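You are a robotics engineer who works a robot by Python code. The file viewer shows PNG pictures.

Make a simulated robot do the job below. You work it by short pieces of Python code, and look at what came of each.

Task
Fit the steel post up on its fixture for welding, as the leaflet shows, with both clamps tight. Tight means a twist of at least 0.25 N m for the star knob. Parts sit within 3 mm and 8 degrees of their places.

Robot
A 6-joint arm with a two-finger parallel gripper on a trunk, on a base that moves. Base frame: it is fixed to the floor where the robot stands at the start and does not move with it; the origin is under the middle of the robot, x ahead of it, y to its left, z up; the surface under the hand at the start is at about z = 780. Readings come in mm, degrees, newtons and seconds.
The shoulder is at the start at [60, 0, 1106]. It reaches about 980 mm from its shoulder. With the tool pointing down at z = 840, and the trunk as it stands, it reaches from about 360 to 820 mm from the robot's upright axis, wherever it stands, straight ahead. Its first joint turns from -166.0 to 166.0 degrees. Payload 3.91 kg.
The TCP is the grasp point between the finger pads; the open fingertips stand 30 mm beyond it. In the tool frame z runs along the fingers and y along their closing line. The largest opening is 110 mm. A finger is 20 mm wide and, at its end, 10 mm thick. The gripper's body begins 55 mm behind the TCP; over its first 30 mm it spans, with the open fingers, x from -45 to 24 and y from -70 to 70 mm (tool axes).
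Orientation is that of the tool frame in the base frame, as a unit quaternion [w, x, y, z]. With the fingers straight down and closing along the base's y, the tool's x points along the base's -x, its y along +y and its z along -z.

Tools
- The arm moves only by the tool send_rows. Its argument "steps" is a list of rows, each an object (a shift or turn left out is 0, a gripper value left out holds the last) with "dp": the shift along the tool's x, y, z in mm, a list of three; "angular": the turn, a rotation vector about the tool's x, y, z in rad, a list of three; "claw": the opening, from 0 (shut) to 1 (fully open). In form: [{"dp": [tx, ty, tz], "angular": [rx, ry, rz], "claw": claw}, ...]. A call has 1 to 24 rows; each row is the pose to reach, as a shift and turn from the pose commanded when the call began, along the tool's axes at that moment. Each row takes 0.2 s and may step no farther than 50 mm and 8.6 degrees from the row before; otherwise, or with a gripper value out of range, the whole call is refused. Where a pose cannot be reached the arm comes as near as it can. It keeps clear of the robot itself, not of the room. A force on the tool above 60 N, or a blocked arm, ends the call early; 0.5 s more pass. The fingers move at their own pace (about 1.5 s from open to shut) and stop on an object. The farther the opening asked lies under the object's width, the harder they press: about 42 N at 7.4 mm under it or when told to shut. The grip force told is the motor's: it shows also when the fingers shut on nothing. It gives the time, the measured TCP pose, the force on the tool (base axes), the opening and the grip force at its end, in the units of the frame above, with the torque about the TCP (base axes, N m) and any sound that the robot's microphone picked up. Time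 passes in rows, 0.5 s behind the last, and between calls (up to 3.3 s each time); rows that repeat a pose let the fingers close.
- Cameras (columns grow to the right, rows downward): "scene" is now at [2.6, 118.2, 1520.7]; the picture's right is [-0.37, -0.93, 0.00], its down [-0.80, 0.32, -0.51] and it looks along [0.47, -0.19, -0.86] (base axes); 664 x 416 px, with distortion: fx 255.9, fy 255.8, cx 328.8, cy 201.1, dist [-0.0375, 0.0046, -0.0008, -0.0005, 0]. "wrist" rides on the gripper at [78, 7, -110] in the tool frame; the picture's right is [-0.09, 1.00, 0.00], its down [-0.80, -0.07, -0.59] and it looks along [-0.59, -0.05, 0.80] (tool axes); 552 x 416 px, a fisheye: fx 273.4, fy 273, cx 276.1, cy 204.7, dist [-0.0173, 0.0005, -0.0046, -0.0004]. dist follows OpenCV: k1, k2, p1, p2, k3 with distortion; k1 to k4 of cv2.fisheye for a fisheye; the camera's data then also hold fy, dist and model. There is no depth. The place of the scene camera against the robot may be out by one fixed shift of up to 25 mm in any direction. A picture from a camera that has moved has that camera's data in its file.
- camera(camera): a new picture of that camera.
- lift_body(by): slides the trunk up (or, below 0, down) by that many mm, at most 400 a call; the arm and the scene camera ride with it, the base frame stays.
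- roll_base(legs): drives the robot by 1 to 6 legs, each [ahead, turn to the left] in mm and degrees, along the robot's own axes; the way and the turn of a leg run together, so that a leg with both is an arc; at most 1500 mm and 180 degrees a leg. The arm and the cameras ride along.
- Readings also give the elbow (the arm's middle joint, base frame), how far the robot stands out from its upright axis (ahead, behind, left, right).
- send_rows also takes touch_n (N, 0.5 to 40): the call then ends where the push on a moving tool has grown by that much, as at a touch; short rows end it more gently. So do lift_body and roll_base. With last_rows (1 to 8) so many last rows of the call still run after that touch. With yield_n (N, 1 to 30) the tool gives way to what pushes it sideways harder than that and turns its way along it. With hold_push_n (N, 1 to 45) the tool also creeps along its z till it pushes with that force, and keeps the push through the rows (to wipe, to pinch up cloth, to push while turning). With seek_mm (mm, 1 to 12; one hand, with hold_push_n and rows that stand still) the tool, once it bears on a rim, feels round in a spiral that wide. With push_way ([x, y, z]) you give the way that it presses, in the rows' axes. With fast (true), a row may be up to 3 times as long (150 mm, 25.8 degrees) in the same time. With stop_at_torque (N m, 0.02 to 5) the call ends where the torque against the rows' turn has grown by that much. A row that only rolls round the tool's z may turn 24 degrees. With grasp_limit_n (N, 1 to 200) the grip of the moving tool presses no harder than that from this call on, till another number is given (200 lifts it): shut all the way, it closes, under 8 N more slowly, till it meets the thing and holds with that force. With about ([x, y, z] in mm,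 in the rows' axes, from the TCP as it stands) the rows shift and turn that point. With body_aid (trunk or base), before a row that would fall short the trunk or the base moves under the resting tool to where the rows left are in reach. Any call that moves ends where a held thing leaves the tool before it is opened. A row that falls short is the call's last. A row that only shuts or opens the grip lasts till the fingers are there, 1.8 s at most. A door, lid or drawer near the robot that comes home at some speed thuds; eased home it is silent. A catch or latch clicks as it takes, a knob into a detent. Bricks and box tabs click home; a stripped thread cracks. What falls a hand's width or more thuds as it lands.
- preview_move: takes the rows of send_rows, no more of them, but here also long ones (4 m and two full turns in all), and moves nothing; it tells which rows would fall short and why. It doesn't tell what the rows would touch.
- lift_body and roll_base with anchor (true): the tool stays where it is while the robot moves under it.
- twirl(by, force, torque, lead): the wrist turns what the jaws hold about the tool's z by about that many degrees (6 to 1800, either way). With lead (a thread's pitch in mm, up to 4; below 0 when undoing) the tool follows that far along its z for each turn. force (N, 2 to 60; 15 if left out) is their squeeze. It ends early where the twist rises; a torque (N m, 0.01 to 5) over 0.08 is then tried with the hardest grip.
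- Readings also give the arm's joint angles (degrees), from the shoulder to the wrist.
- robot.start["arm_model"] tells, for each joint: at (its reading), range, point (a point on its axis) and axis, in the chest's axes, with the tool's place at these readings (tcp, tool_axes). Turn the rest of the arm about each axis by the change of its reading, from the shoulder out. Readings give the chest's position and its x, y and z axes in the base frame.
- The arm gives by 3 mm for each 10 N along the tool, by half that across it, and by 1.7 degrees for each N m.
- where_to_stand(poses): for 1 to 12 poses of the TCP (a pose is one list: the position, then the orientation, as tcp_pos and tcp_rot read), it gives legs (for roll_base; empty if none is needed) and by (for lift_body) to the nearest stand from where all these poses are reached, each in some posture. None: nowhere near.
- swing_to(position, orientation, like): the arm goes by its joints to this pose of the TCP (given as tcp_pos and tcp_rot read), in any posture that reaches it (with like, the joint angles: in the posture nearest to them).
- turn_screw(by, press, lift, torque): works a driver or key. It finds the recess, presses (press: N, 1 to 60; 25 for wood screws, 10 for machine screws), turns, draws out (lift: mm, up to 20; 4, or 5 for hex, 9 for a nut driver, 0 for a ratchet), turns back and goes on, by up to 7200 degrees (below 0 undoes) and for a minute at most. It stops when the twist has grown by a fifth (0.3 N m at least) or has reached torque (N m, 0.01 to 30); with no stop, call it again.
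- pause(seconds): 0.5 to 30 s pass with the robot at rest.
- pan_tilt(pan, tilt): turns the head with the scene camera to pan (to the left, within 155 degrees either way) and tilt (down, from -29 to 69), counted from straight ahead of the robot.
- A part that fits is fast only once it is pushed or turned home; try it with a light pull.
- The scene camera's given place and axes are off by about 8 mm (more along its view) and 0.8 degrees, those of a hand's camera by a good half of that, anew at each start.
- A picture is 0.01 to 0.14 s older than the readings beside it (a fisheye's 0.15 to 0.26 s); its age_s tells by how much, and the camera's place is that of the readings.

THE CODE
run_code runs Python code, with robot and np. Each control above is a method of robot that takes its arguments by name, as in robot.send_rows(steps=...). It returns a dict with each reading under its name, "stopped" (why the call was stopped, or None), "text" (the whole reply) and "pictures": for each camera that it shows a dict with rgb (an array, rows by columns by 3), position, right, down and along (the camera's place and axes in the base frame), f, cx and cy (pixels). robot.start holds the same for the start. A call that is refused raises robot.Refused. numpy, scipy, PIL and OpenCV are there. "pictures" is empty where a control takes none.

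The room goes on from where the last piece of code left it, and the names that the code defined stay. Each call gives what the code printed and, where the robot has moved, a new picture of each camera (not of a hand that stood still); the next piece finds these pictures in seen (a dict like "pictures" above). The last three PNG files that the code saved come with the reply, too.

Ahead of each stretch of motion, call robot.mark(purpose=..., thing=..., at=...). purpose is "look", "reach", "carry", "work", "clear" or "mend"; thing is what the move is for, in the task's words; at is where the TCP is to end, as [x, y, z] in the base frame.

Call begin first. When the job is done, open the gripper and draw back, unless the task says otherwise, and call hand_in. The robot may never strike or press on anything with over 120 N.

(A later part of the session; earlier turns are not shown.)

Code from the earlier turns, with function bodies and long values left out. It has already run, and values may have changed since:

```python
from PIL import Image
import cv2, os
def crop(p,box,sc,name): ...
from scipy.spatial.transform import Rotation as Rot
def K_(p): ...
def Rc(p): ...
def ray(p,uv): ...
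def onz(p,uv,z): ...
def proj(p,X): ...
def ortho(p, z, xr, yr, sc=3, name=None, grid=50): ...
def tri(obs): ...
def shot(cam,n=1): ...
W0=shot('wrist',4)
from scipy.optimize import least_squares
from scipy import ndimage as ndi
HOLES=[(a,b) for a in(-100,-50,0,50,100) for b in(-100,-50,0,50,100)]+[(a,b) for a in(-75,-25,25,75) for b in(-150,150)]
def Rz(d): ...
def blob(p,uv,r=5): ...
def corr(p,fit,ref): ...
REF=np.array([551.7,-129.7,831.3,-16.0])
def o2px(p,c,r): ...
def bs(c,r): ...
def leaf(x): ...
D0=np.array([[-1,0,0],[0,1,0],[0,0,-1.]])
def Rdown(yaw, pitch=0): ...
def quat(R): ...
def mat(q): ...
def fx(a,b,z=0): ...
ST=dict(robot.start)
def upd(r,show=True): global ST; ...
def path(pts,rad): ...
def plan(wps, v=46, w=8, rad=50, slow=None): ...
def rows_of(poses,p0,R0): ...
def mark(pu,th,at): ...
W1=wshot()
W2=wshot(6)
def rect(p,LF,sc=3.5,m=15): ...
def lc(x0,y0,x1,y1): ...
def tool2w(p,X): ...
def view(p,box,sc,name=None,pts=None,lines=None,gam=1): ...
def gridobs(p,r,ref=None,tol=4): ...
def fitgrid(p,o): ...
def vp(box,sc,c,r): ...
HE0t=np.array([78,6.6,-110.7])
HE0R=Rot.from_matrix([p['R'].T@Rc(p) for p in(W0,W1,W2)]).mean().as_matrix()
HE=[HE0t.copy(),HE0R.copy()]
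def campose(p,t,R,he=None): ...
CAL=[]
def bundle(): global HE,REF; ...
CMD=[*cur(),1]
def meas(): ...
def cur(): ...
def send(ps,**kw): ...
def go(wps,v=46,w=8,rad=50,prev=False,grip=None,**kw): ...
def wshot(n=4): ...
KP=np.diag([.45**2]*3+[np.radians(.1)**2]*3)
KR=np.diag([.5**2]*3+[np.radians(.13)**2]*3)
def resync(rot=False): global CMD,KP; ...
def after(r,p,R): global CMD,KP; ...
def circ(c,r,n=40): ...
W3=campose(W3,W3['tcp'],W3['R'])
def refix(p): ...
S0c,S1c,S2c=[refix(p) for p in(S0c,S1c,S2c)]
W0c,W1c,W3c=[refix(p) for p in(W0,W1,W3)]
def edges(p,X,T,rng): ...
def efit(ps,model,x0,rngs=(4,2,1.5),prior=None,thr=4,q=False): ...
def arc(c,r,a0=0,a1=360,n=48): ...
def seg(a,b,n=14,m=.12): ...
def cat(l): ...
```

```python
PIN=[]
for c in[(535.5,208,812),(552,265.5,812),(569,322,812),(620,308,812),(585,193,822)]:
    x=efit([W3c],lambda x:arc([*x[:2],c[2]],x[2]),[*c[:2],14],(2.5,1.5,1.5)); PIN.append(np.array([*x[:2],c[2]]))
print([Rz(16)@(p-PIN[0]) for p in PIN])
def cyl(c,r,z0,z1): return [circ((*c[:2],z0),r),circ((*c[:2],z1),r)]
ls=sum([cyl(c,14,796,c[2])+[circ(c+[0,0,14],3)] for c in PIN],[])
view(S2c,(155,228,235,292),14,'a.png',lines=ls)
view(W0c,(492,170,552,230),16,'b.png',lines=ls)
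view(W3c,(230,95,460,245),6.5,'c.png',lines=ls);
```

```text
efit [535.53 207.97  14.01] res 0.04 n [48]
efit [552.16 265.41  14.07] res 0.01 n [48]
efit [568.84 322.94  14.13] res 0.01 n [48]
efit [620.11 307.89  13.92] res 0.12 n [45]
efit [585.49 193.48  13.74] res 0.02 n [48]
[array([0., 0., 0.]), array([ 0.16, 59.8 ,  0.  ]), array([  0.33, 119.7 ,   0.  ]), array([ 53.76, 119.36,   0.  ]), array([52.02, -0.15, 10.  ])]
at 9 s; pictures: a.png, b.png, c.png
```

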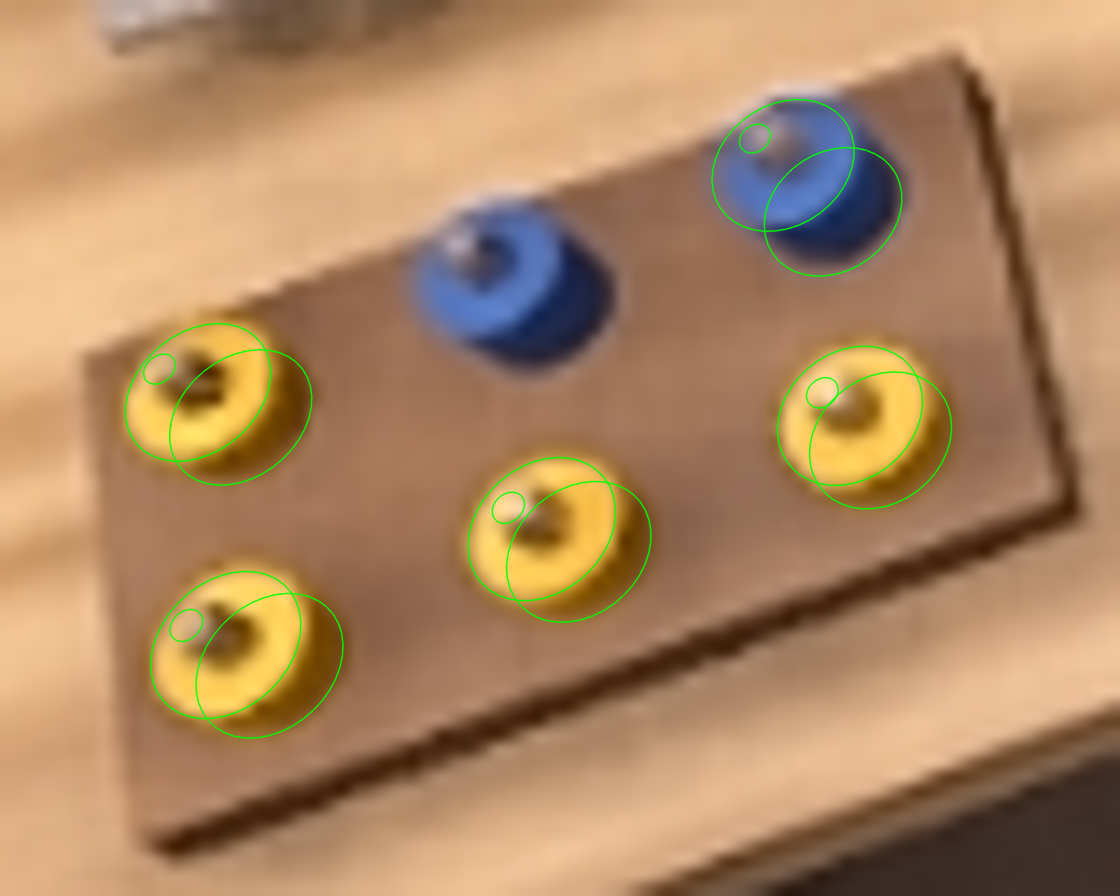

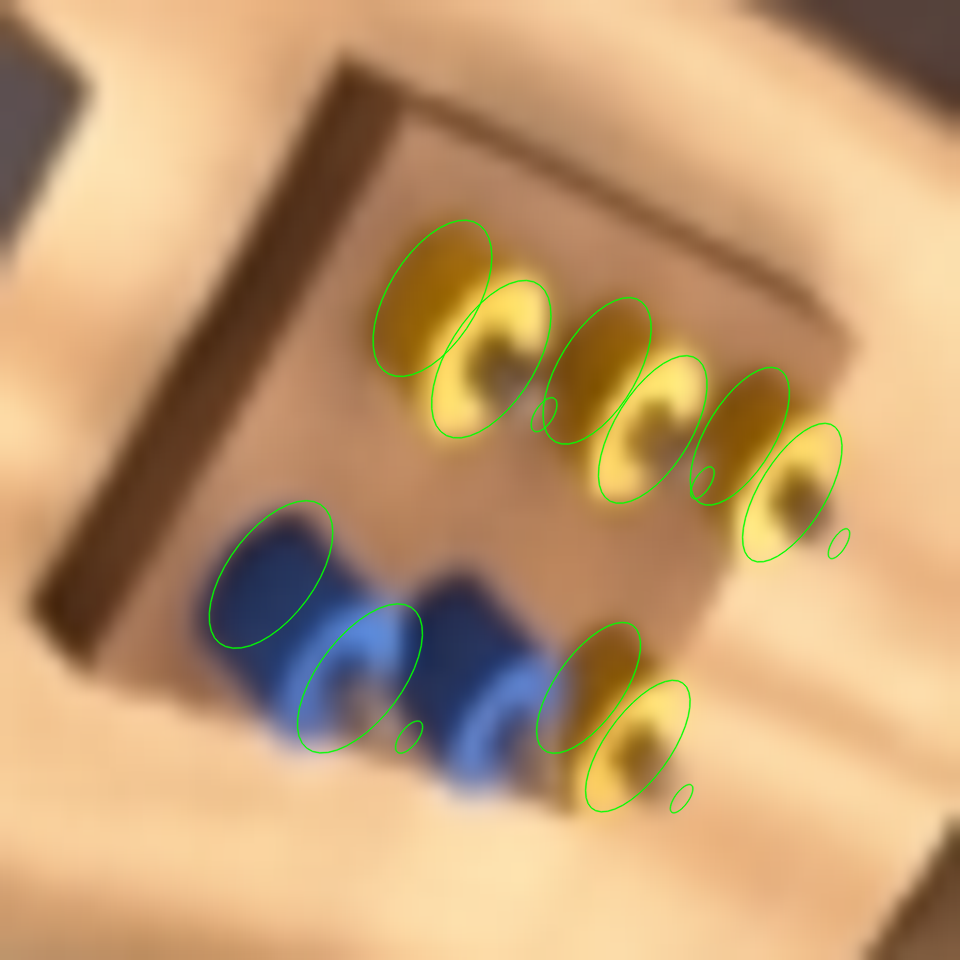

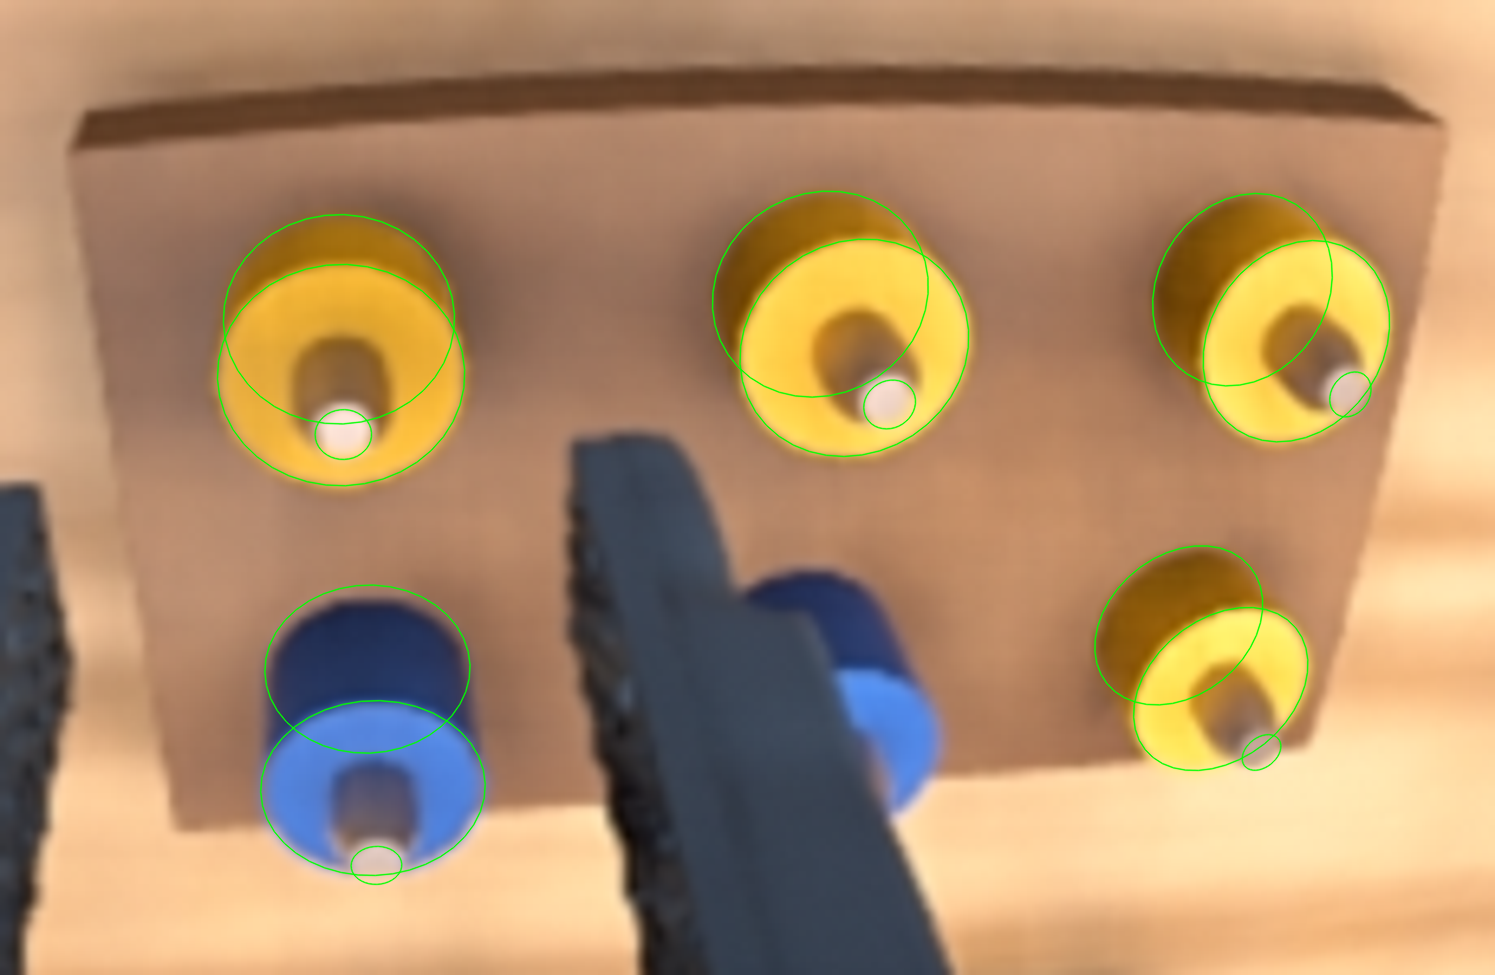

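```python
def pinpos(i,j): return np.array([535.8,207.9,0])+Rz(-16.15)@np.array([54.*i,60.*j,0])
YAW=REF[3]
g=pinpos(0,0)+[0,0,828.5]
go([(g+[0,0,35],Rdown(YAW),44),(g,None,44)],v=25,rad=15)
Wa=wshot(2)
send([(*cur(),0)])
Wb=wshot(2)
for p in(Wa,Wb):
    x=efit(p,lambda x:arc(x[:3],14,90,240),[*g[:2],811.3],(3,2,1.5),prior=[9,9,.5]); print(p['R'].T@(x-p['tcp']))
view(Wb,(220,130,350,260),7,'a.png',lines=cyl(g,14,795.3,811.3));
```

```text
t 10.0 pos [536.4, 206.2, 827.2] ypr [-15.87   0.     0.  ] F [-1.9, 1.4, 6.8] M [-0.04, 0.05, 0.0] w 44.0 g 0.3 stop None
    ["joints allow a turn about the tool's z of: [120.0, -220.0]"]
    meas-cmd [ 0.6 -1.7 -1.3] [0.   0.   0.29]
t 11.2 pos [536.1, 207.7, 828.6] ypr [-15.87   0.     0.  ] F [-0.7, 2.5, 4.1] M [0.03, 0.02, 0.03] w 26.5 g 41.8 stop None
    ['mean force: [-0.52, 0.68, 4.7]', "joints allow a turn about the tool's z of: [120.0, -220.0]"]
    meas-cmd [ 0.3 -0.2  0.1] [0.   0.   0.29]
efit [535.34 207.57 810.58] res 0.21 n [47]
[ 1.38  1.04 16.62]
efit [536.04 207.48 811.58] res 0.05 n [40]
[-0.02 -0.23 17.02]
at 11 s; pictures: scene, wrist, a.png
```

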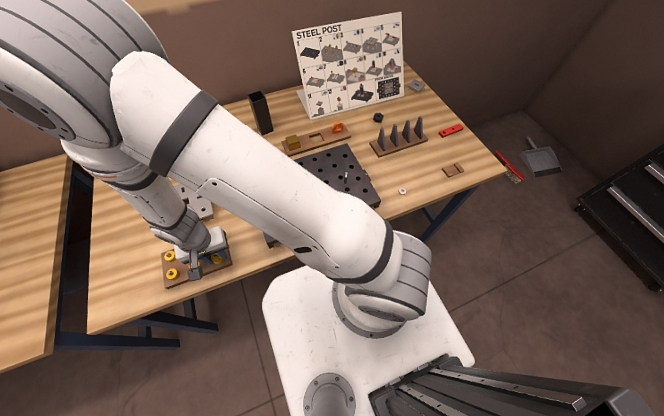

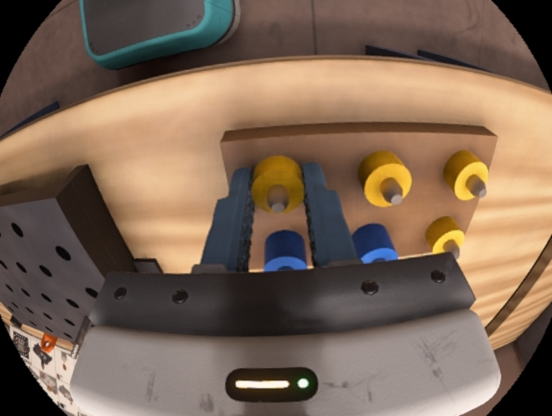

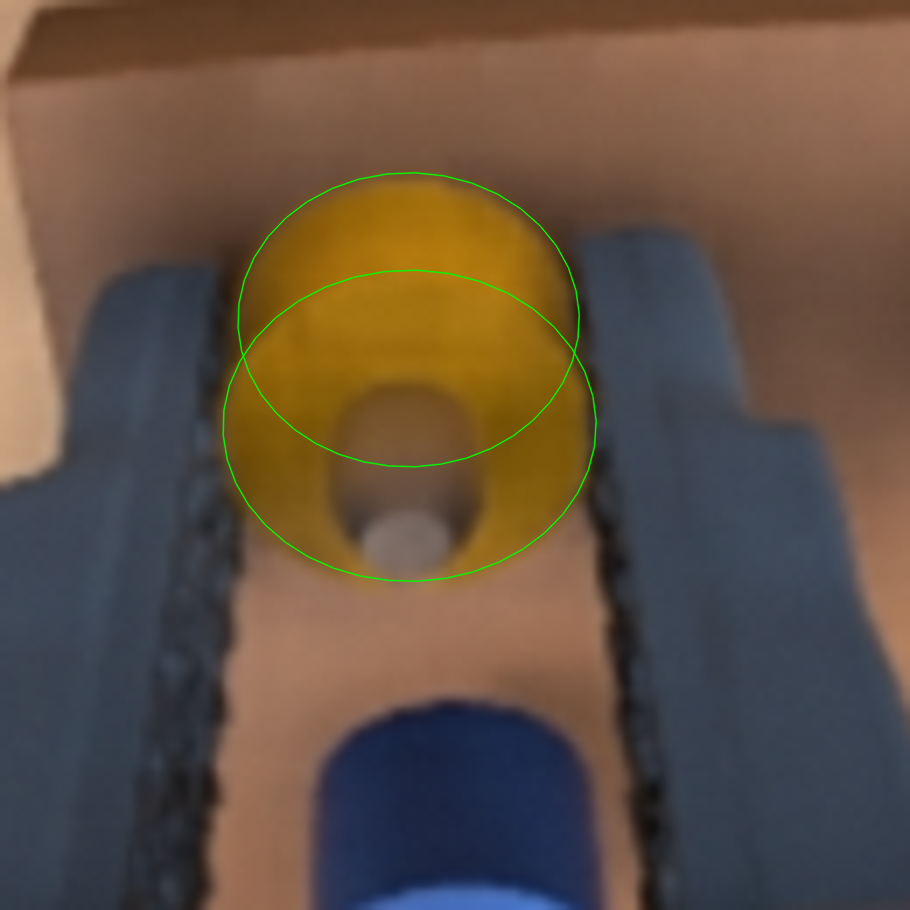

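```python
ims=[]
BX=[(W2,(160,165,200,210)),(W2,(362,148,402,193)),(W3,(212,160,252,205)),(W3,(305,153,345,198))]
a=np.hstack([view(p,b,16,gam=.55) for p,b in BX[:2]]); Image.fromarray(a).save('a.png')
a=np.hstack([view(p,b,16,gam=.55) for p,b in BX[2:]]); Image.fromarray(a).save('b.png')
for p in(W3,Wa,Wb): print(p['tcp'],p['tg'],p['cmd'][0]); p['obs']=gridobs(p,None); print(refix(p)['tcp'])
```

```text
[527.7 207.4 892. ] [529.12 208.13 891.14] [527.7 207.4 892. ]
refix 19 [-0.05  0.17  0.27  0.01  0.04  0.11] 0.04
[527.65 207.57 892.27]
[536.4 206.2 827.2] [537.08 206.57 828.45] [535.8 207.9 828.5]
refix 10 [-0.47 -0.47  2.09 -0.25  0.01  0.  ] 0.1
[535.93 205.73 829.29]
[536.1 207.7 828.6] [537.25 207.1  828.47] [535.8 207.9 828.5]
refix 10 [-0.26  0.15 -0.64  0.12 -0.05  0.06] 0.05
[535.84 207.85 827.96]
at 11 s; pictures: a.png, b.png
```

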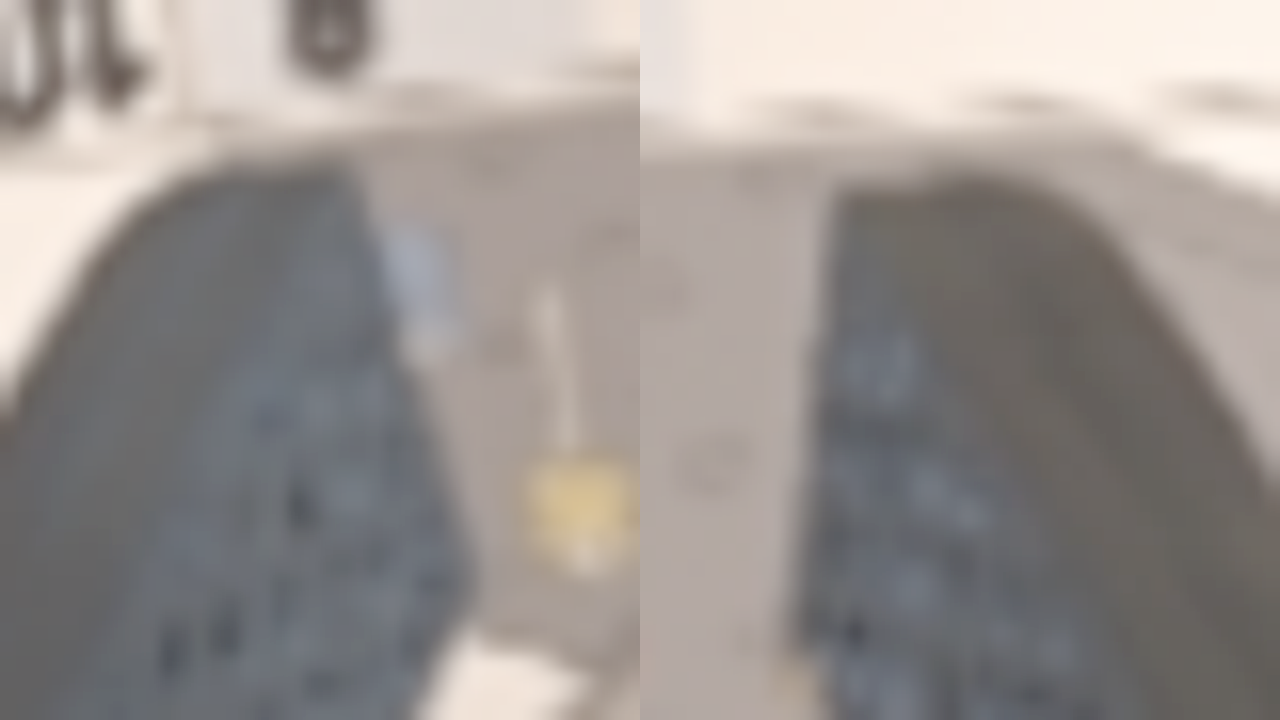

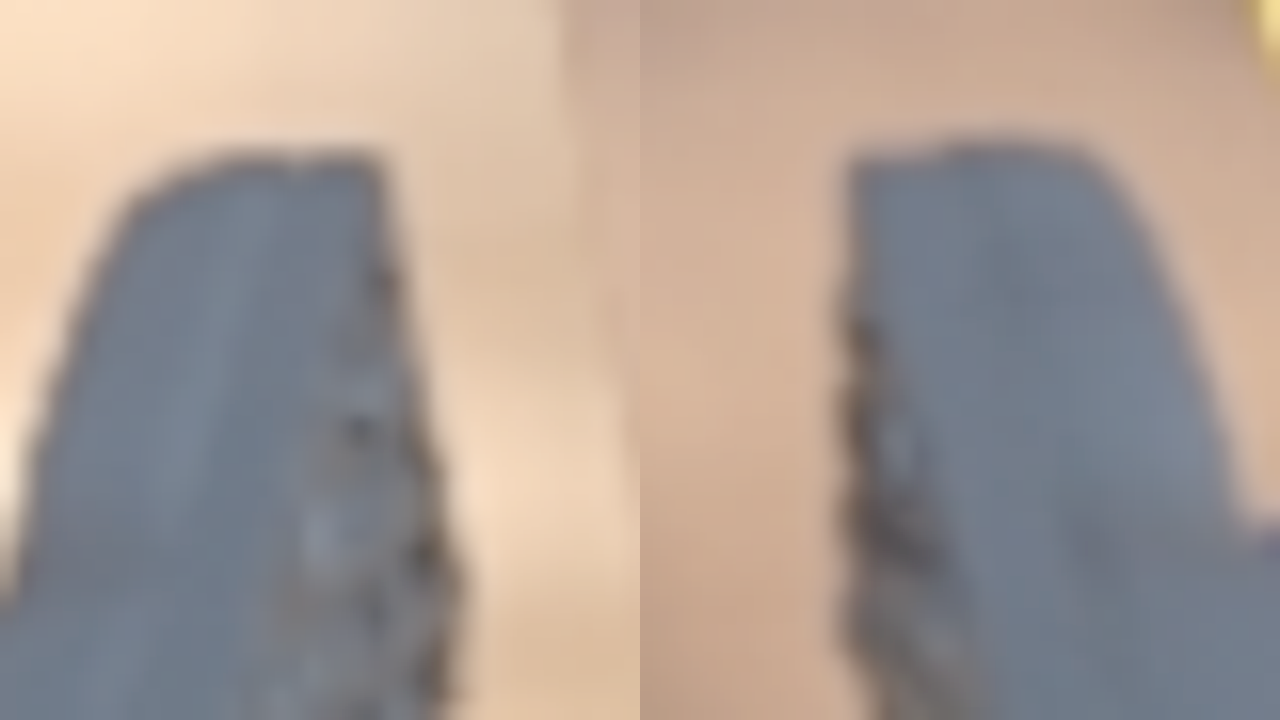

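```python
F110=np.array([vp((160,165),16,348,160),vp((160,165),16,480,582),vp((362,148),16,193,185),vp((362,148),16,155,640)])
F44=np.array([vp((212,160),16,385,152),vp((212,160),16,466,585),vp((305,153),16,205,155),vp((305,153),16,203,630)])
for i,s in enumerate((-1,-1,1,1)):
    print(tri([(campose(W0,np.array([0,-s*55.,0]),np.eye(3)),F110[i]),(campose(W0,np.array([0,-s*22.,0]),np.eye(3)),F44[i])]))
print(ST['text'])
view(Wa,(200,115,370,275),7,'a.png',lines=cyl(g,14,795.3,811.3));
```

```text
(array([ 8.48, -0.91, 31.23]), [array([0. , 0.1]), array([-0. , -0.1])])
(array([-10.89,  -1.25,  32.07]), [array([-0. , -0.3]), array([0. , 0.3])])
(array([ 7.91,  0.85, 32.57]), [array([0., 0.]), array([-0., -0.])])
(array([-9.78,  0.19, 29.47]), [array([0. , 0.3]), array([-0. , -0.3])])
time_s: 11.2
tcp_pos: [536.1, 207.7, 828.6]
tcp_rot: [0.0, 0.138, 0.99, 0.0]
force: [-0.7, 2.5, 4.1]
mean force: [-0.52, 0.68, 4.7]
moment: [0.03, 0.02, 0.03]
width: 26.5
grasp_force: 41.8
joint angles: [-51.3, 40.9, 0.0, 125.4, 0.2, 13.6, 50.1]
elbow: [436.3, 136.4, 1384.8]
joints allow a turn about the tool's z of: [120.0, -220.0]
trunk travel left (down, up): [-531.0, 79.0]
robot x, y, heading: [136.9, -9.4, -16.7]
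stands out: [376.0, 260.0, 381.0, 263.0]
chest position: [136.9, -10.1, 1105.4]
chest axes: [[0.9576, -0.2881, 0.0002], [0.2881, 0.9576, -0.0001], [-0.0001, 0.0001, 1.0]]
head pan, tilt: [-21.9, 59.6]
at 11 s; pictures: a.png
```

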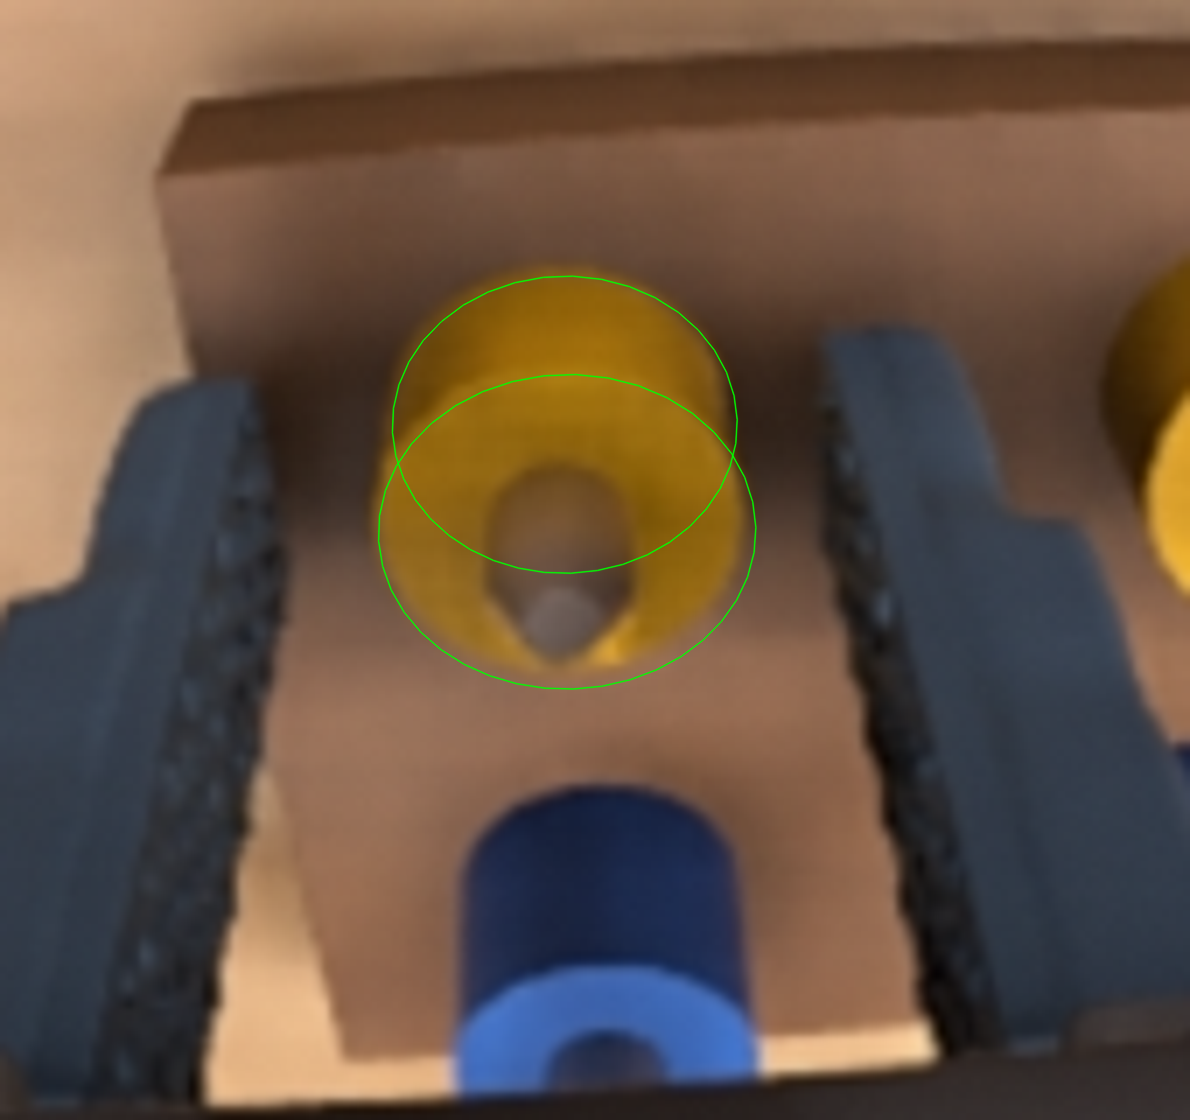

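```python
ZC=[]  # extra priors on the fixture top's z
def bundle():
    global HE,REF
    n=len(CAL)
    def f(x):
        he=[HE0t+x[:3],Rot.from_rotvec(np.radians(x[3:6])).as_matrix()@HE0R]; ref=x[6:10]; hw=x[10]
        res=[x[:3]/4,x[3:6]/.45,[(hw-9.5)/1,(x[11]-29.5)/.6,(x[12])/1.]]
        q=campose(W0,np.zeros(3),np.eye(3),he)
        for w,F in((55,F110),(22,F44)):
            y=w+x[12]; res.append(((proj(q,[(hw,-y,x[11]),(-hw,-y,x[11]),(hw,y,x[11]),(-hw,y,x[11])])-F)/.6).ravel())
        res.append([(ref[2]-z)/s for z,s in ZC])
        for i,p in enumerate(CAL):
            d=x[13+6*i:19+6*i]; q=campose(p,p['tcp']+d[:3],Rot.from_rotvec(np.radians(d[3:])).as_matrix()@p['R'],he)
            G=np.array([[a,b,0] for (a,b),c in p['obs']],float)@Rz(ref[3]).T+ref[:3]; U=np.array([c for _,c in p['obs']])
            e=((proj(q,G)-U)/.25).ravel(); res+= [np.sign(e)*np.sqrt(2*np.log1p(e*e/2)),d[:3]/.6,d[3:]/.12]
        return np.concatenate(res)
    x0=np.r_[HE[0]-HE0t,np.degrees(Rot.from_matrix(HE[1]@HE0R.T).as_rotvec()),REF,9.5,29.5,.5,np.zeros(6*n)]
    s_=least_squares(f,x0); x=s_.x; sd=np.sqrt(np.diag(np.linalg.inv(s_.jac.T@s_.jac)))
    HE=[HE0t+x[:3],Rot.from_rotvec(np.radians(x[3:6])).as_matrix()@HE0R]; REF=x[6:10].copy()
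    print('x',x[:13],'\nsd',sd[:13]); print(x[13:].reshape(-1,6)[-4:])
def tofx(X): return (np.array(X,float)-REF[:3])@Rz(REF[3])
PIN0=tofx([535.8,207.9,795.3])
def pinpos(i,j): return fx(*(PIN0+[54.*i,60.*j,0]))
ZC.append((REF[2]+2.8,1.)); CAL.append(Wb); bundle(); print(PIN0,pinpos(0,0))
h=fx(50,-50); mark('carry','yellow pin 1',h+[0,0,30])
p,R=cur()
go([(p+[0,0,75],),(fx(-40,130,85),Rdown(YAW)),(h+[0,0,80],),(h+[0,0,54],)],rad=45)
```

```text
x [   2.68   -0.11    6.41    0.04    0.03    0.19  548.64 -129.28  824.29  -16.17    9.61   29.3     0.83] 
sd [0.51 0.26 0.8  0.07 0.09 0.08 0.6  0.45 0.77 0.07 0.15 0.55 0.25]
[[ 0.06  0.09 -0.04  0.06 -0.03 -0.03]
 [ 0.04 -0.15  0.   -0.05  0.01 -0.12]
 [ 0.05 -0.02  0.45 -0.04  0.04  0.07]
 [-0.15  0.08 -0.36  0.07 -0.02  0.03]]
[-107.39  320.44  -26.34] [534.72 208.39 797.95]
t 14.1 pos [584.9, -190.9, 877.3] ypr [-15.87   0.1   -0.13] F [-0.5, 0.4, -2.0] M [-0.02, -0.02, 0.0] w 26.5 g 42.2 stop None
    ["joints allow a turn about the tool's z of: [180.0, -160.0]"]
    meas-cmd [ 2.16  0.32 -0.99] [-0.1   0.13  0.29]
at 14 s; pictures: scene, wrist
```

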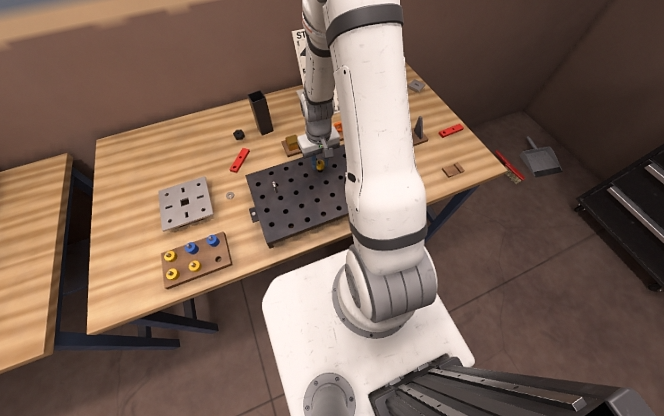

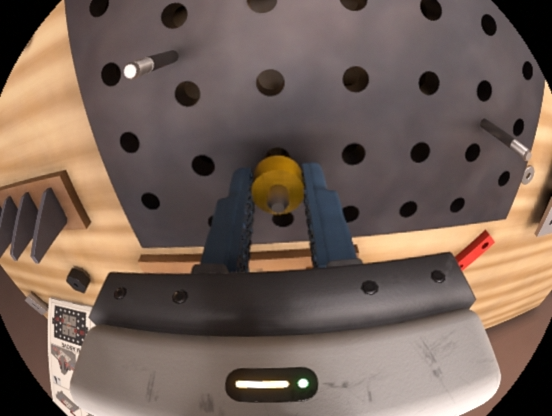

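```python
SKIP=set()
def gridobs2(p,rad=7.75,dbg=False):
    out=[]
    for a,b in HOLES:
        if (a,b) in SKIP: continue
        X=fx(a,b); u=proj(p,circ(X,9))
        if u[:,0].min()<2 or u[:,0].max()>549 or u[:,1].min()<2 or (u[:,1]>272-(u[:,0]-100)*.055).any(): continue
        if np.hypot(u[:,0]-276,u[:,1]-205).max()>285: continue
        m=lambda x:arc([*x,X[2]],rad,0,352,45)
        x=efit(p,m,X[:2],(3,1.5),q=True,thr=2.5); P_,T=m(x); e,n,g=edges(p,P_,T,1.5); r=np.abs(((proj(p,P_)-e)*n).sum(1))
        ok=((g>2.5)&(r<.55)).mean()
        if ok>.8 and np.linalg.norm(x-X[:2])<4: out.append(((a,b),proj(p,[*x,X[2]])[0]))
    return out
def look(add=True,n=3):
    p=wshot(n); p['obs']=gridobs2(p)
    if len(p['obs'])<4: print('few holes',len(p['obs'])); return p
    if add: CAL.append(p)
    q=refix(p); print('vis tcp',q['tcp'],'fx',tofx(q['tcp']),'ypr',Rot.from_matrix(q['R']@D0.T).as_euler('ZYX',degrees=True),'cmd',cur()[0]); return q
def intool(p,X): return (np.array(X)-p['tcp'])@p['R']
def pinfit(p,zt,H=16):
    # collar top at tool depth zt
    c=tool2w(p,[0,0,zt])
    x=efit(p,lambda x:cat([arc(x,14,-70,40,20),arc(x-[0,0,H],14,110,220,20),arc(x+[0,0,13],3,0,360,16)]),c,(4,2,1.5),prior=[9,9,.25]); print('in tool',intool(p,x),'fx',tofx(x)); return x
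Wc=look(); x=pinfit(Wc,14.5)
view(Wc,(210,120,350,250),7,'a.png',lines=cyl(x,14,x[2]-16,x[2])+[circ(h,7.75),circ(x+[0,0,13],3)]);
```

```text
refix 15 [-0.54 -0.67  0.71  0.04  0.01 -0.02] 0.04
vis tcp [ 584.36 -191.57  878.01] fx [ 51.65 -49.89  53.72] ypr [-15.87   0.1   -0.07] cmd [ 584.5  -190.96  877.62]
efit [ 582.9  -191.16  863.91] res 0.01 n [52]
in tool [ 1.5   0.02 14.1 ] fx [ 50.13 -49.89  39.62]
at 14 s; pictures: a.png
```

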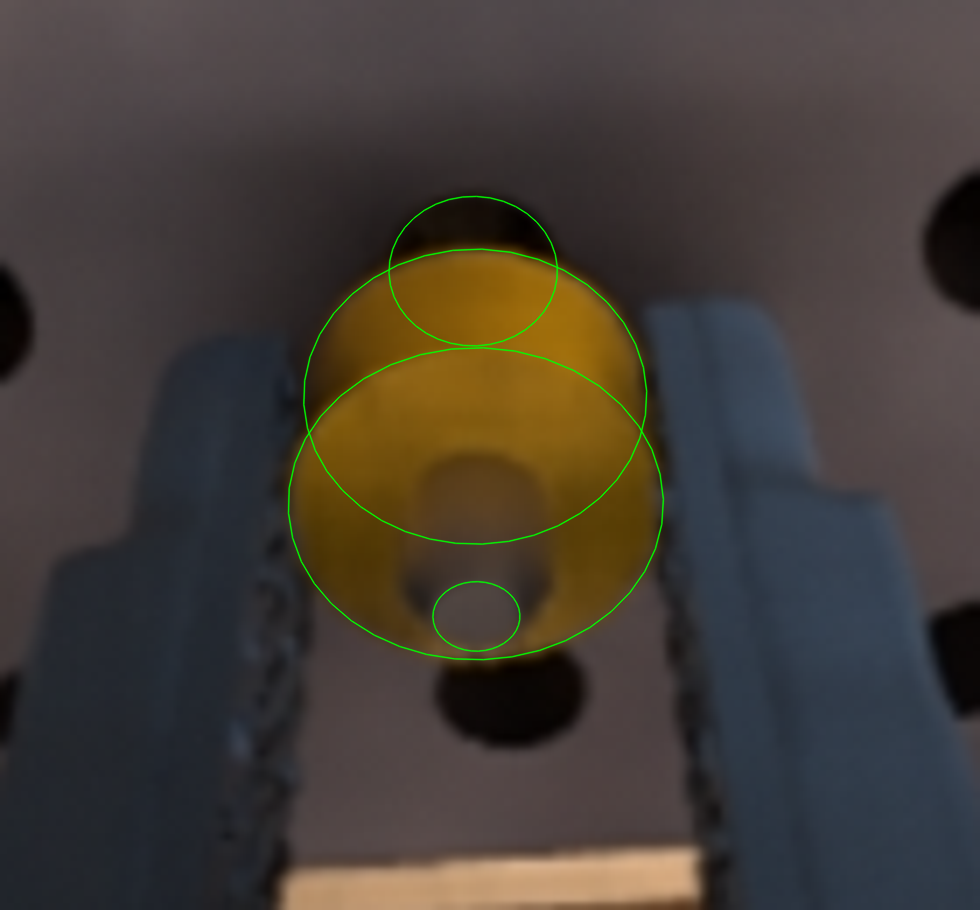

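```python
def rel(d,**kw):
    p,R=cur(); return go([(p+np.array(d,float),)],**kw)
def down(dxy,dz,touch=8,first=4,R=None,**kw):
    p,_=cur(); d=np.array([dxy[0],dxy[1],0.])
    return go([(p+d-[0,0,first],R),(p+d-[0,0,dz],)],v=5,rad=2,touch_n=touch,**kw)
down((h-x)[:2],25.5)
```

```text
t 16.1 pos [583.9, -190.5, 855.4] ypr [-15.87   0.13   0.1 ] F [1.0, 3.2, -1.5] M [0.13, -0.06, 0.01] w 26.5 g 41.7 stop stopped in row 7: the force on the tool changed by as much as was asked; the commanded pose now lies on the row's line, as far along as the tool got
    ["joints allow a turn about the tool's z of: [180.0, -160.0]", "stopped in row 7: the force on the tool changed by as much as was asked; the commanded pose now lies on the row's line, as far along as the tool got"]
at 16 s; pictures: scene, wrist
```

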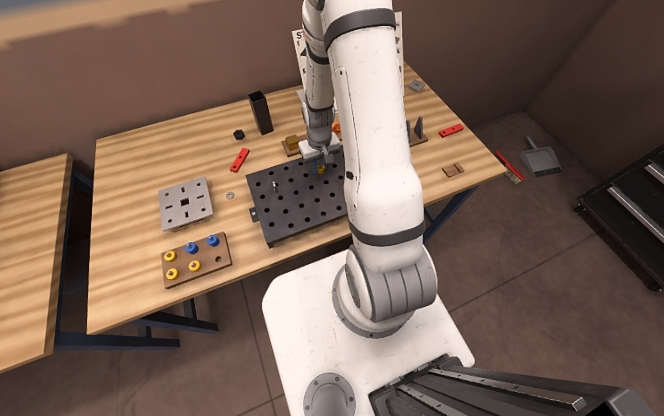

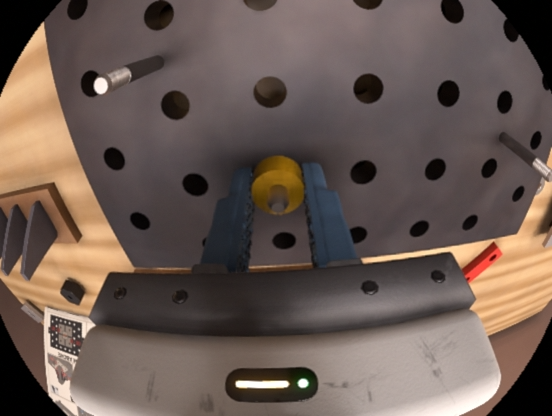

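```python
Wc=look(); x=pinfit(Wc,14.3)
mark('work','yellow pin 1',h+[0,0,30]); p,R=cur(); send([(p-[0,0,2.5],R,None)])
Wd=look(False); x=pinfit(Wd,14.3)
```

```text
refix 10 [-0.28 -1.24 -0.66 -0.   -0.06 -0.07] 0.03
vis tcp [ 583.62 -191.74  854.74] fx [ 50.99 -50.26  30.45] ypr [-15.83  -0.05   0.05] cmd [ 583.9 -190.5  855.4]
efit [ 582.44 -191.39  840.45] res 0.2 n [53]
in tool [ 1.24  0.   14.29] fx [ 49.76 -50.25  16.16]
t 16.5 pos [583.9, -190.5, 855.2] ypr [-15.87   0.02   0.11] F [0.1, 2.8, 7.2] M [0.06, 0.06, 0.03] w 26.5 g 41.8 stop None
    ["joints allow a turn about the tool's z of: [180.0, -160.0]"]
    meas-cmd [0.  0.  2.3] [ 0.04 -0.1   0.05]
refix 11 [-0.34 -1.2  -0.43 -0.02 -0.02 -0.07] 0.03
vis tcp [ 583.56 -191.7   854.77] fx [ 50.92 -50.23  30.48] ypr [-15.84  -0.08   0.02] cmd [ 583.9 -190.5  852.9]
efit [ 582.41 -191.34  840.44] res 0.07 n [53]
in tool [ 1.23  0.03 14.33] fx [ 49.71 -50.2   16.15]
at 17 s; pictures: scene, wrist
```

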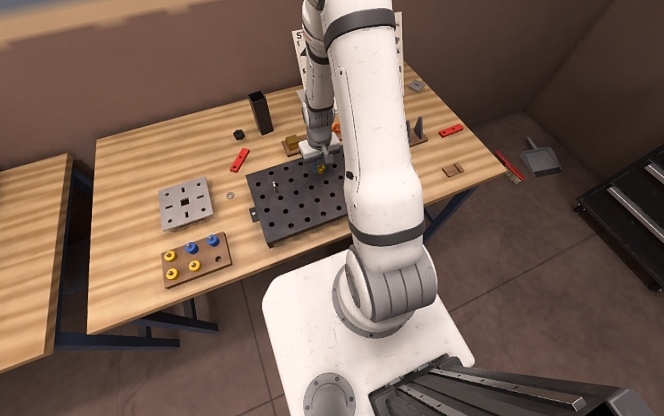

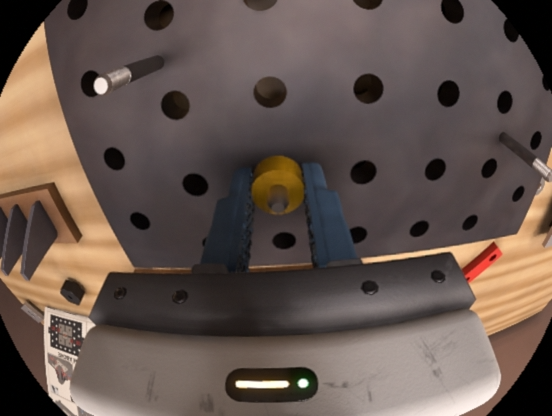

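```python
def vsync(q,F0=0.):
    # commanded pose from the picture and the arm's give
    global CMD,KP
    F=np.array(ST.get('mean force',ST['force']))-[0,0,F0]; F=F*(np.abs(F)>1.2)
    CMD=[q['tcp']-F*[.15,.15,.3],Rot.from_matrix([q['R'],q['R'],CMD[1]]).mean().as_matrix(),1]
    KP=np.diag([.25**2]*3+[np.radians(.06)**2]*3)
def leave(op,wps,**kw):
    p,R=cur(); ps=[(p,R,op)]+plan(wps,kw.pop('v',46),kw.pop('w',8),kw.pop('rad',40)); return send(ps,**kw)
vsync(Wd); SKIP.add((50,-50))
def fetchpin(name,i,j,dz=33):
    g=pinpos(i,j)+[0,0,dz]; p,R=cur()
    mark('clear',LAST,p); send([(p,R,44)])
    mark('reach',name,g)
    go([([p[0],p[1],935],),([g[0],g[1],925],Rdown(YAW)),(g,)],rad=45)
    p,R=cur()
    send([(g,R,0),(g,R,0)] if np.linalg.norm(p-g)>1.5 else [(p,R,0)])
    if ST['grasp_force']<30: send([(*cur(),0)])
def carrypin(name,a,b,zc=930,dz=33):
    global h
    h=fx(a,b); mark('carry',name,h+[0,0,dz]); p,R=cur()
    go([([p[0],p[1],zc],),([h[0],h[1],zc],Rdown(YAW)),(h+[0,0,dz+20],)],rad=40)
LAST='yellow pin 1'
fetchpin('yellow pin 2',0,1)
assert 25<ST['width']<29
carrypin('yellow pin 2',-50,-50,905)
```

```text
t 17.5 pos [584.1, -190.5, 855.2] ypr [-15.87   0.11  -0.02] F [-0.4, -0.7, 0.9] M [0.05, 0.0, 0.02] w 43.6 g 0.0 stop None
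    ['mean force: [-0.24, 0.48, 1.04]', "joints allow a turn about the tool's z of: [180.0, -160.0]"]
    meas-cmd [0.54 1.62 2.59] [-0.01  0.14 -0.01]
t 21.0 pos [554.0, 261.4, 830.9] ypr [-16.44  -0.02  -0.11] F [0.6, 0.0, 1.0] M [-0.01, 0.0, 0.05] w 43.6 g 0.1 stop None
    ["joints allow a turn about the tool's z of: [110.0, -230.0]"]
    meas-cmd [ 2.57 -4.62 -0.05] [-0.11  0.02 -0.28]
t 21.7 pos [551.2, 268.1, 828.4] ypr [-16.44  -0.02  -0.11] F [-0.3, -0.7, -0.3] M [0.01, 0.06, -0.01] w 26.9 g 41.3 stop None
    ["joints allow a turn about the tool's z of: [110.0, -230.0]"]
    meas-cmd [-0.23  2.08 -2.55] [-0.06  0.01 -0.14]
t 24.8 pos [486.4, -160.9, 876.3] ypr [-16.44  -0.02  -0.11] F [1.4, 0.1, -0.5] M [0.03, 0.03, 0.0] w 26.9 g 41.8 stop None
    ["joints allow a turn about the tool's z of: [180.0, -160.0]"]
    meas-cmd [-0.29  2.48 -0.99] [-0.11  0.02 -0.28]
at 25 s; pictures: scene, wrist
```

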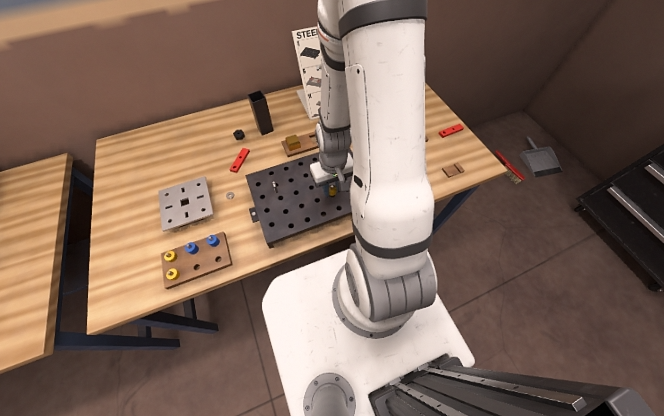

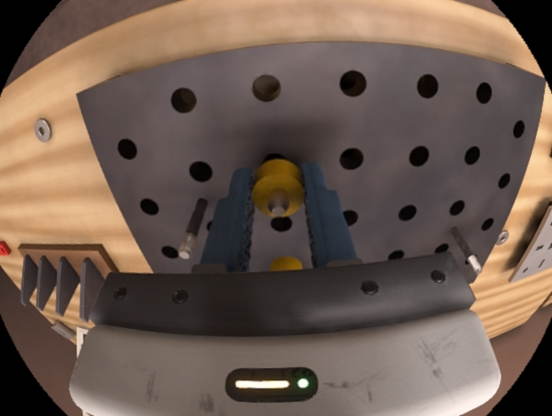

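```python
Wc=look(); print(Wc['tg'],Rot.from_matrix(Wc['Rg']@D0.T).as_euler('ZYX',degrees=True))
def pinfit(p,zt,H=16,sz=3):
    c=tool2w(p,[0,0,zt])
    m=lambda x:cat([arc(x,14,-85,55,28),arc(x-[0,0,H],14,100,230,24),arc(x,5.1,100,230,12)])
    x=efit(p,m,c,(5,3,1.5),prior=[9,9,.25],q=True); x=efit(p,m,x,(1.5,1.5),prior=[9,9,sz]); print('in tool',intool(p,x),'fx',tofx(x)); return x
x=pinfit(Wc,15)
view(Wc,(210,120,350,250),7,'a.png',lines=cyl(x,14,x[2]-16,x[2])+[circ(h,7.75),circ(x+[0,0,13],3),circ(x,5.1)]);
pinfit(Wd,14.3)
```

```text
refix 13 [-0.24 -0.14 -0.64  0.01  0.02 -0.02] 0.05
vis tcp [ 486.16 -161.04  875.66] fx [-51.17 -47.91  51.38] ypr [-16.44  -0.04  -0.15] cmd [ 486.22 -162.1   876.73]
[ 486.15 -159.96  876.06] [-16.41  -0.1   -0.19]
efit [ 487.21 -161.26  860.99] res 0.26 n [64]
in tool [-1.07  0.12 14.68] fx [-50.09 -47.83  36.7 ]
efit [ 582.32 -191.22  840.61] res 0.03 n [64]
in tool [ 1.34  0.12 14.16] fx [ 49.6  -50.11  16.32]
at 25 s; pictures: a.png
```

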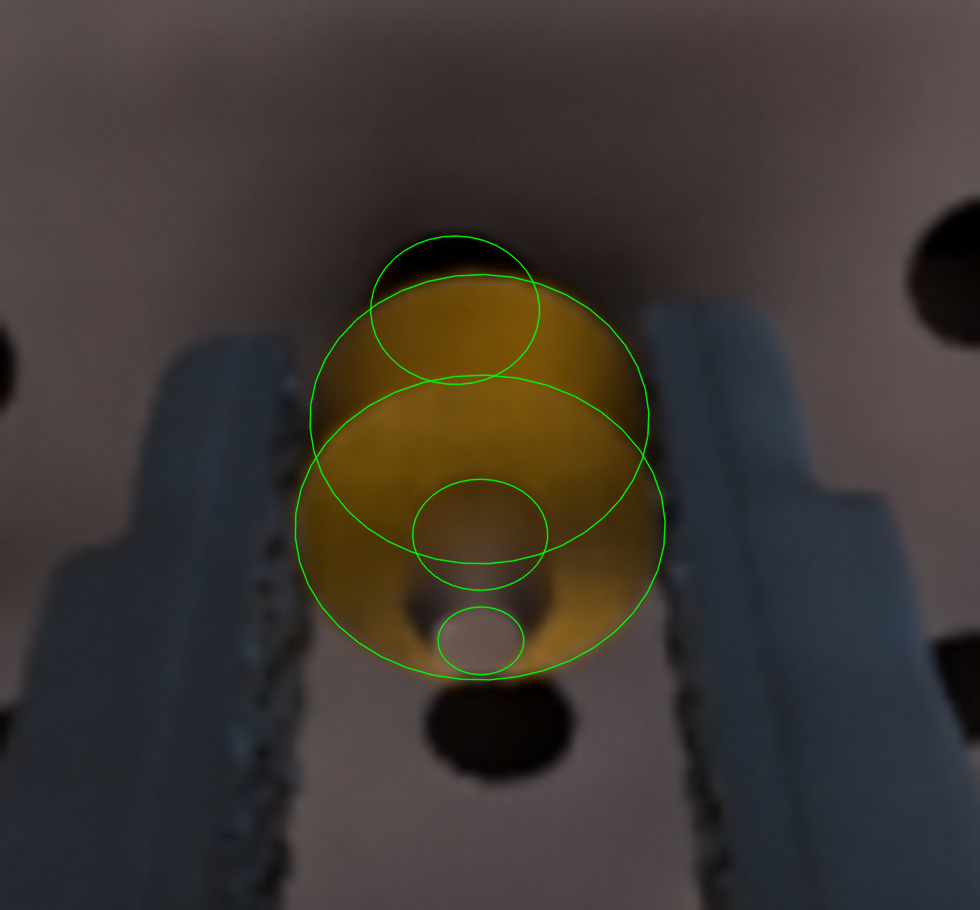

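```python
vsync(Wc)
down((h-x)[:2],x[2]-16-h[2]+3.5,touch=10)
Wd=look(False); x=pinfit(Wd,14.6)
```

```text
t 26.4 pos [485.5, -162.8, 855.6] ypr [-16.33  -0.02  -0.11] F [-1.3, 1.3, 7.7] M [0.03, 0.0, 0.0] w 26.9 g 42.0 stop None
    ["joints allow a turn about the tool's z of: [180.0, -170.0]"]
    meas-cmd [0.07 0.36 4.13] [-0.01  0.02  0.06]
refix 14 [-0.48 -0.34 -0.1   0.04 -0.08 -0.07] 0.05
vis tcp [ 485.02 -163.14  855.5 ] fx [-51.67 -50.24  31.22] ypr [-16.4   -0.05  -0.08] cmd [ 485.43 -163.16  851.47]
efit [ 486.46 -163.58  840.24] res 0.24 n [62]
in tool [-1.49  0.01 15.26] fx [-50.16 -50.26  15.96]
at 26 s; pictures: scene, wrist
```

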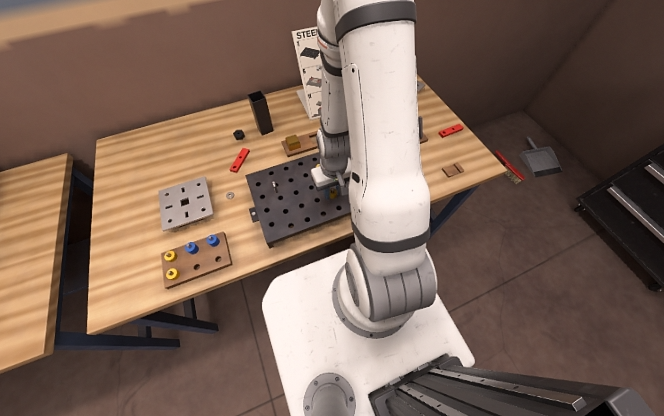

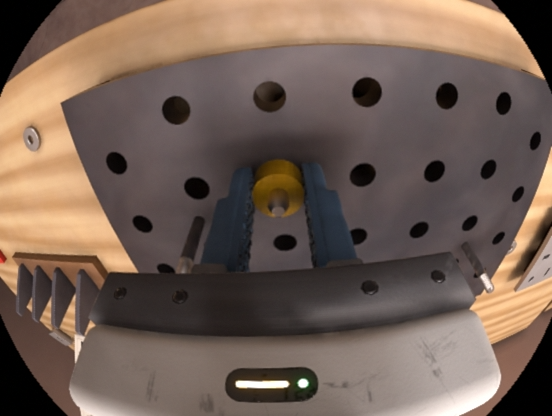

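```python
SKIP.add((-50,-50))
def release(name,op):
    p,R=cur(); mark('clear',name,p); send([(p,R,op)]); q=look(False,2); vsync(q,1.); return q
def overpin(name,i,j,zc,dz=34):
    global g
    g=pinpos(i,j)+[0,0,dz]; p,R=cur(); mark('reach',name,g)
    go([([p[0],p[1],zc],),([g[0],g[1],zc],Rdown(YAW)),(g+[0,0,32],)],rad=35)
release('yellow pin 2',44)
overpin('yellow pin 3',1,2,935)
```

```text
t 28.1 pos [485.7, -162.8, 855.4] ypr [-16.44  -0.02  -0.11] F [0.8, 0.1, -0.1] M [0.03, 0.02, 0.0] w 43.7 g 0.1 stop None
    ['mean force: [-0.19, 0.24, 0.31]', "joints allow a turn about the tool's z of: [180.0, -170.0]"]
    meas-cmd [0.27 0.36 3.93] [-0.01  0.02 -0.05]
refix 13 [-0.52 -0.22 -0.16 -0.   -0.1  -0.04] 0.03
vis tcp [ 485.18 -163.02  855.24] fx [-51.56 -50.08  30.95] ypr [-16.44  -0.08  -0.14] cmd [ 485.49 -163.08  852.32]
t 31.5 pos [617.7, 311.6, 864.0] ypr [-15.98   0.23  -0.03] F [0.8, -0.2, -0.3] M [0.0, 0.0, -0.03] w 43.7 g 0.0 stop None
    ["joints allow a turn about the tool's z of: [110.0, -220.0]"]
    meas-cmd [-2.3   2.99  0.05] [0.03 0.23 0.17]
at 31 s; pictures: scene, wrist
```

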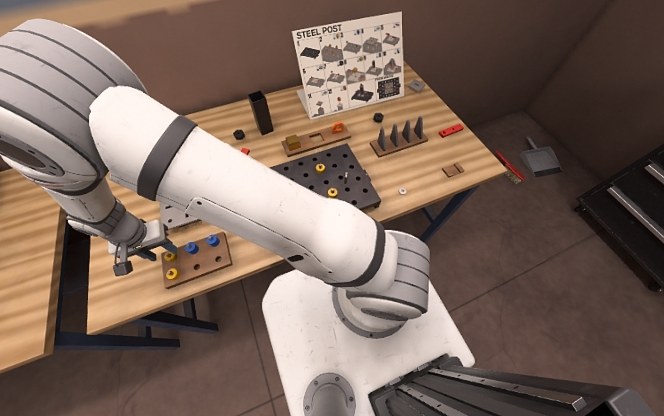

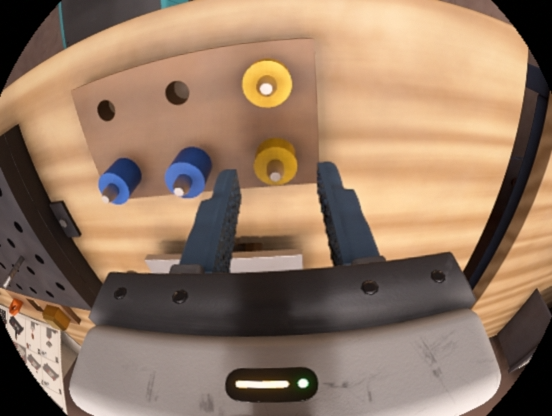

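```python
Wc=look()
def rackfit(p,c,H=16):
    m=lambda x:arc([*x,c[2]+H],14)
    x=efit(p,m,c[:2],(5,3,1.5)); x=np.array([*x,c[2]]); print('off',x-c,'from tcp',x-p['tcp']); return x
x=rackfit(Wc,pinpos(1,2))
view(Wc,(150,90,350,250),6,'a.png',lines=cyl(x,14,x[2],x[2]+16)+cyl(pinpos(1,1),14,x[2],x[2]+24));
```

```text
few holes 3
efit [619.28 309.37] res 0.13 n [44]
off [-0.72  0.76  0.  ] from tcp [  1.58  -2.23 -66.05]
at 31 s; pictures: a.png
```

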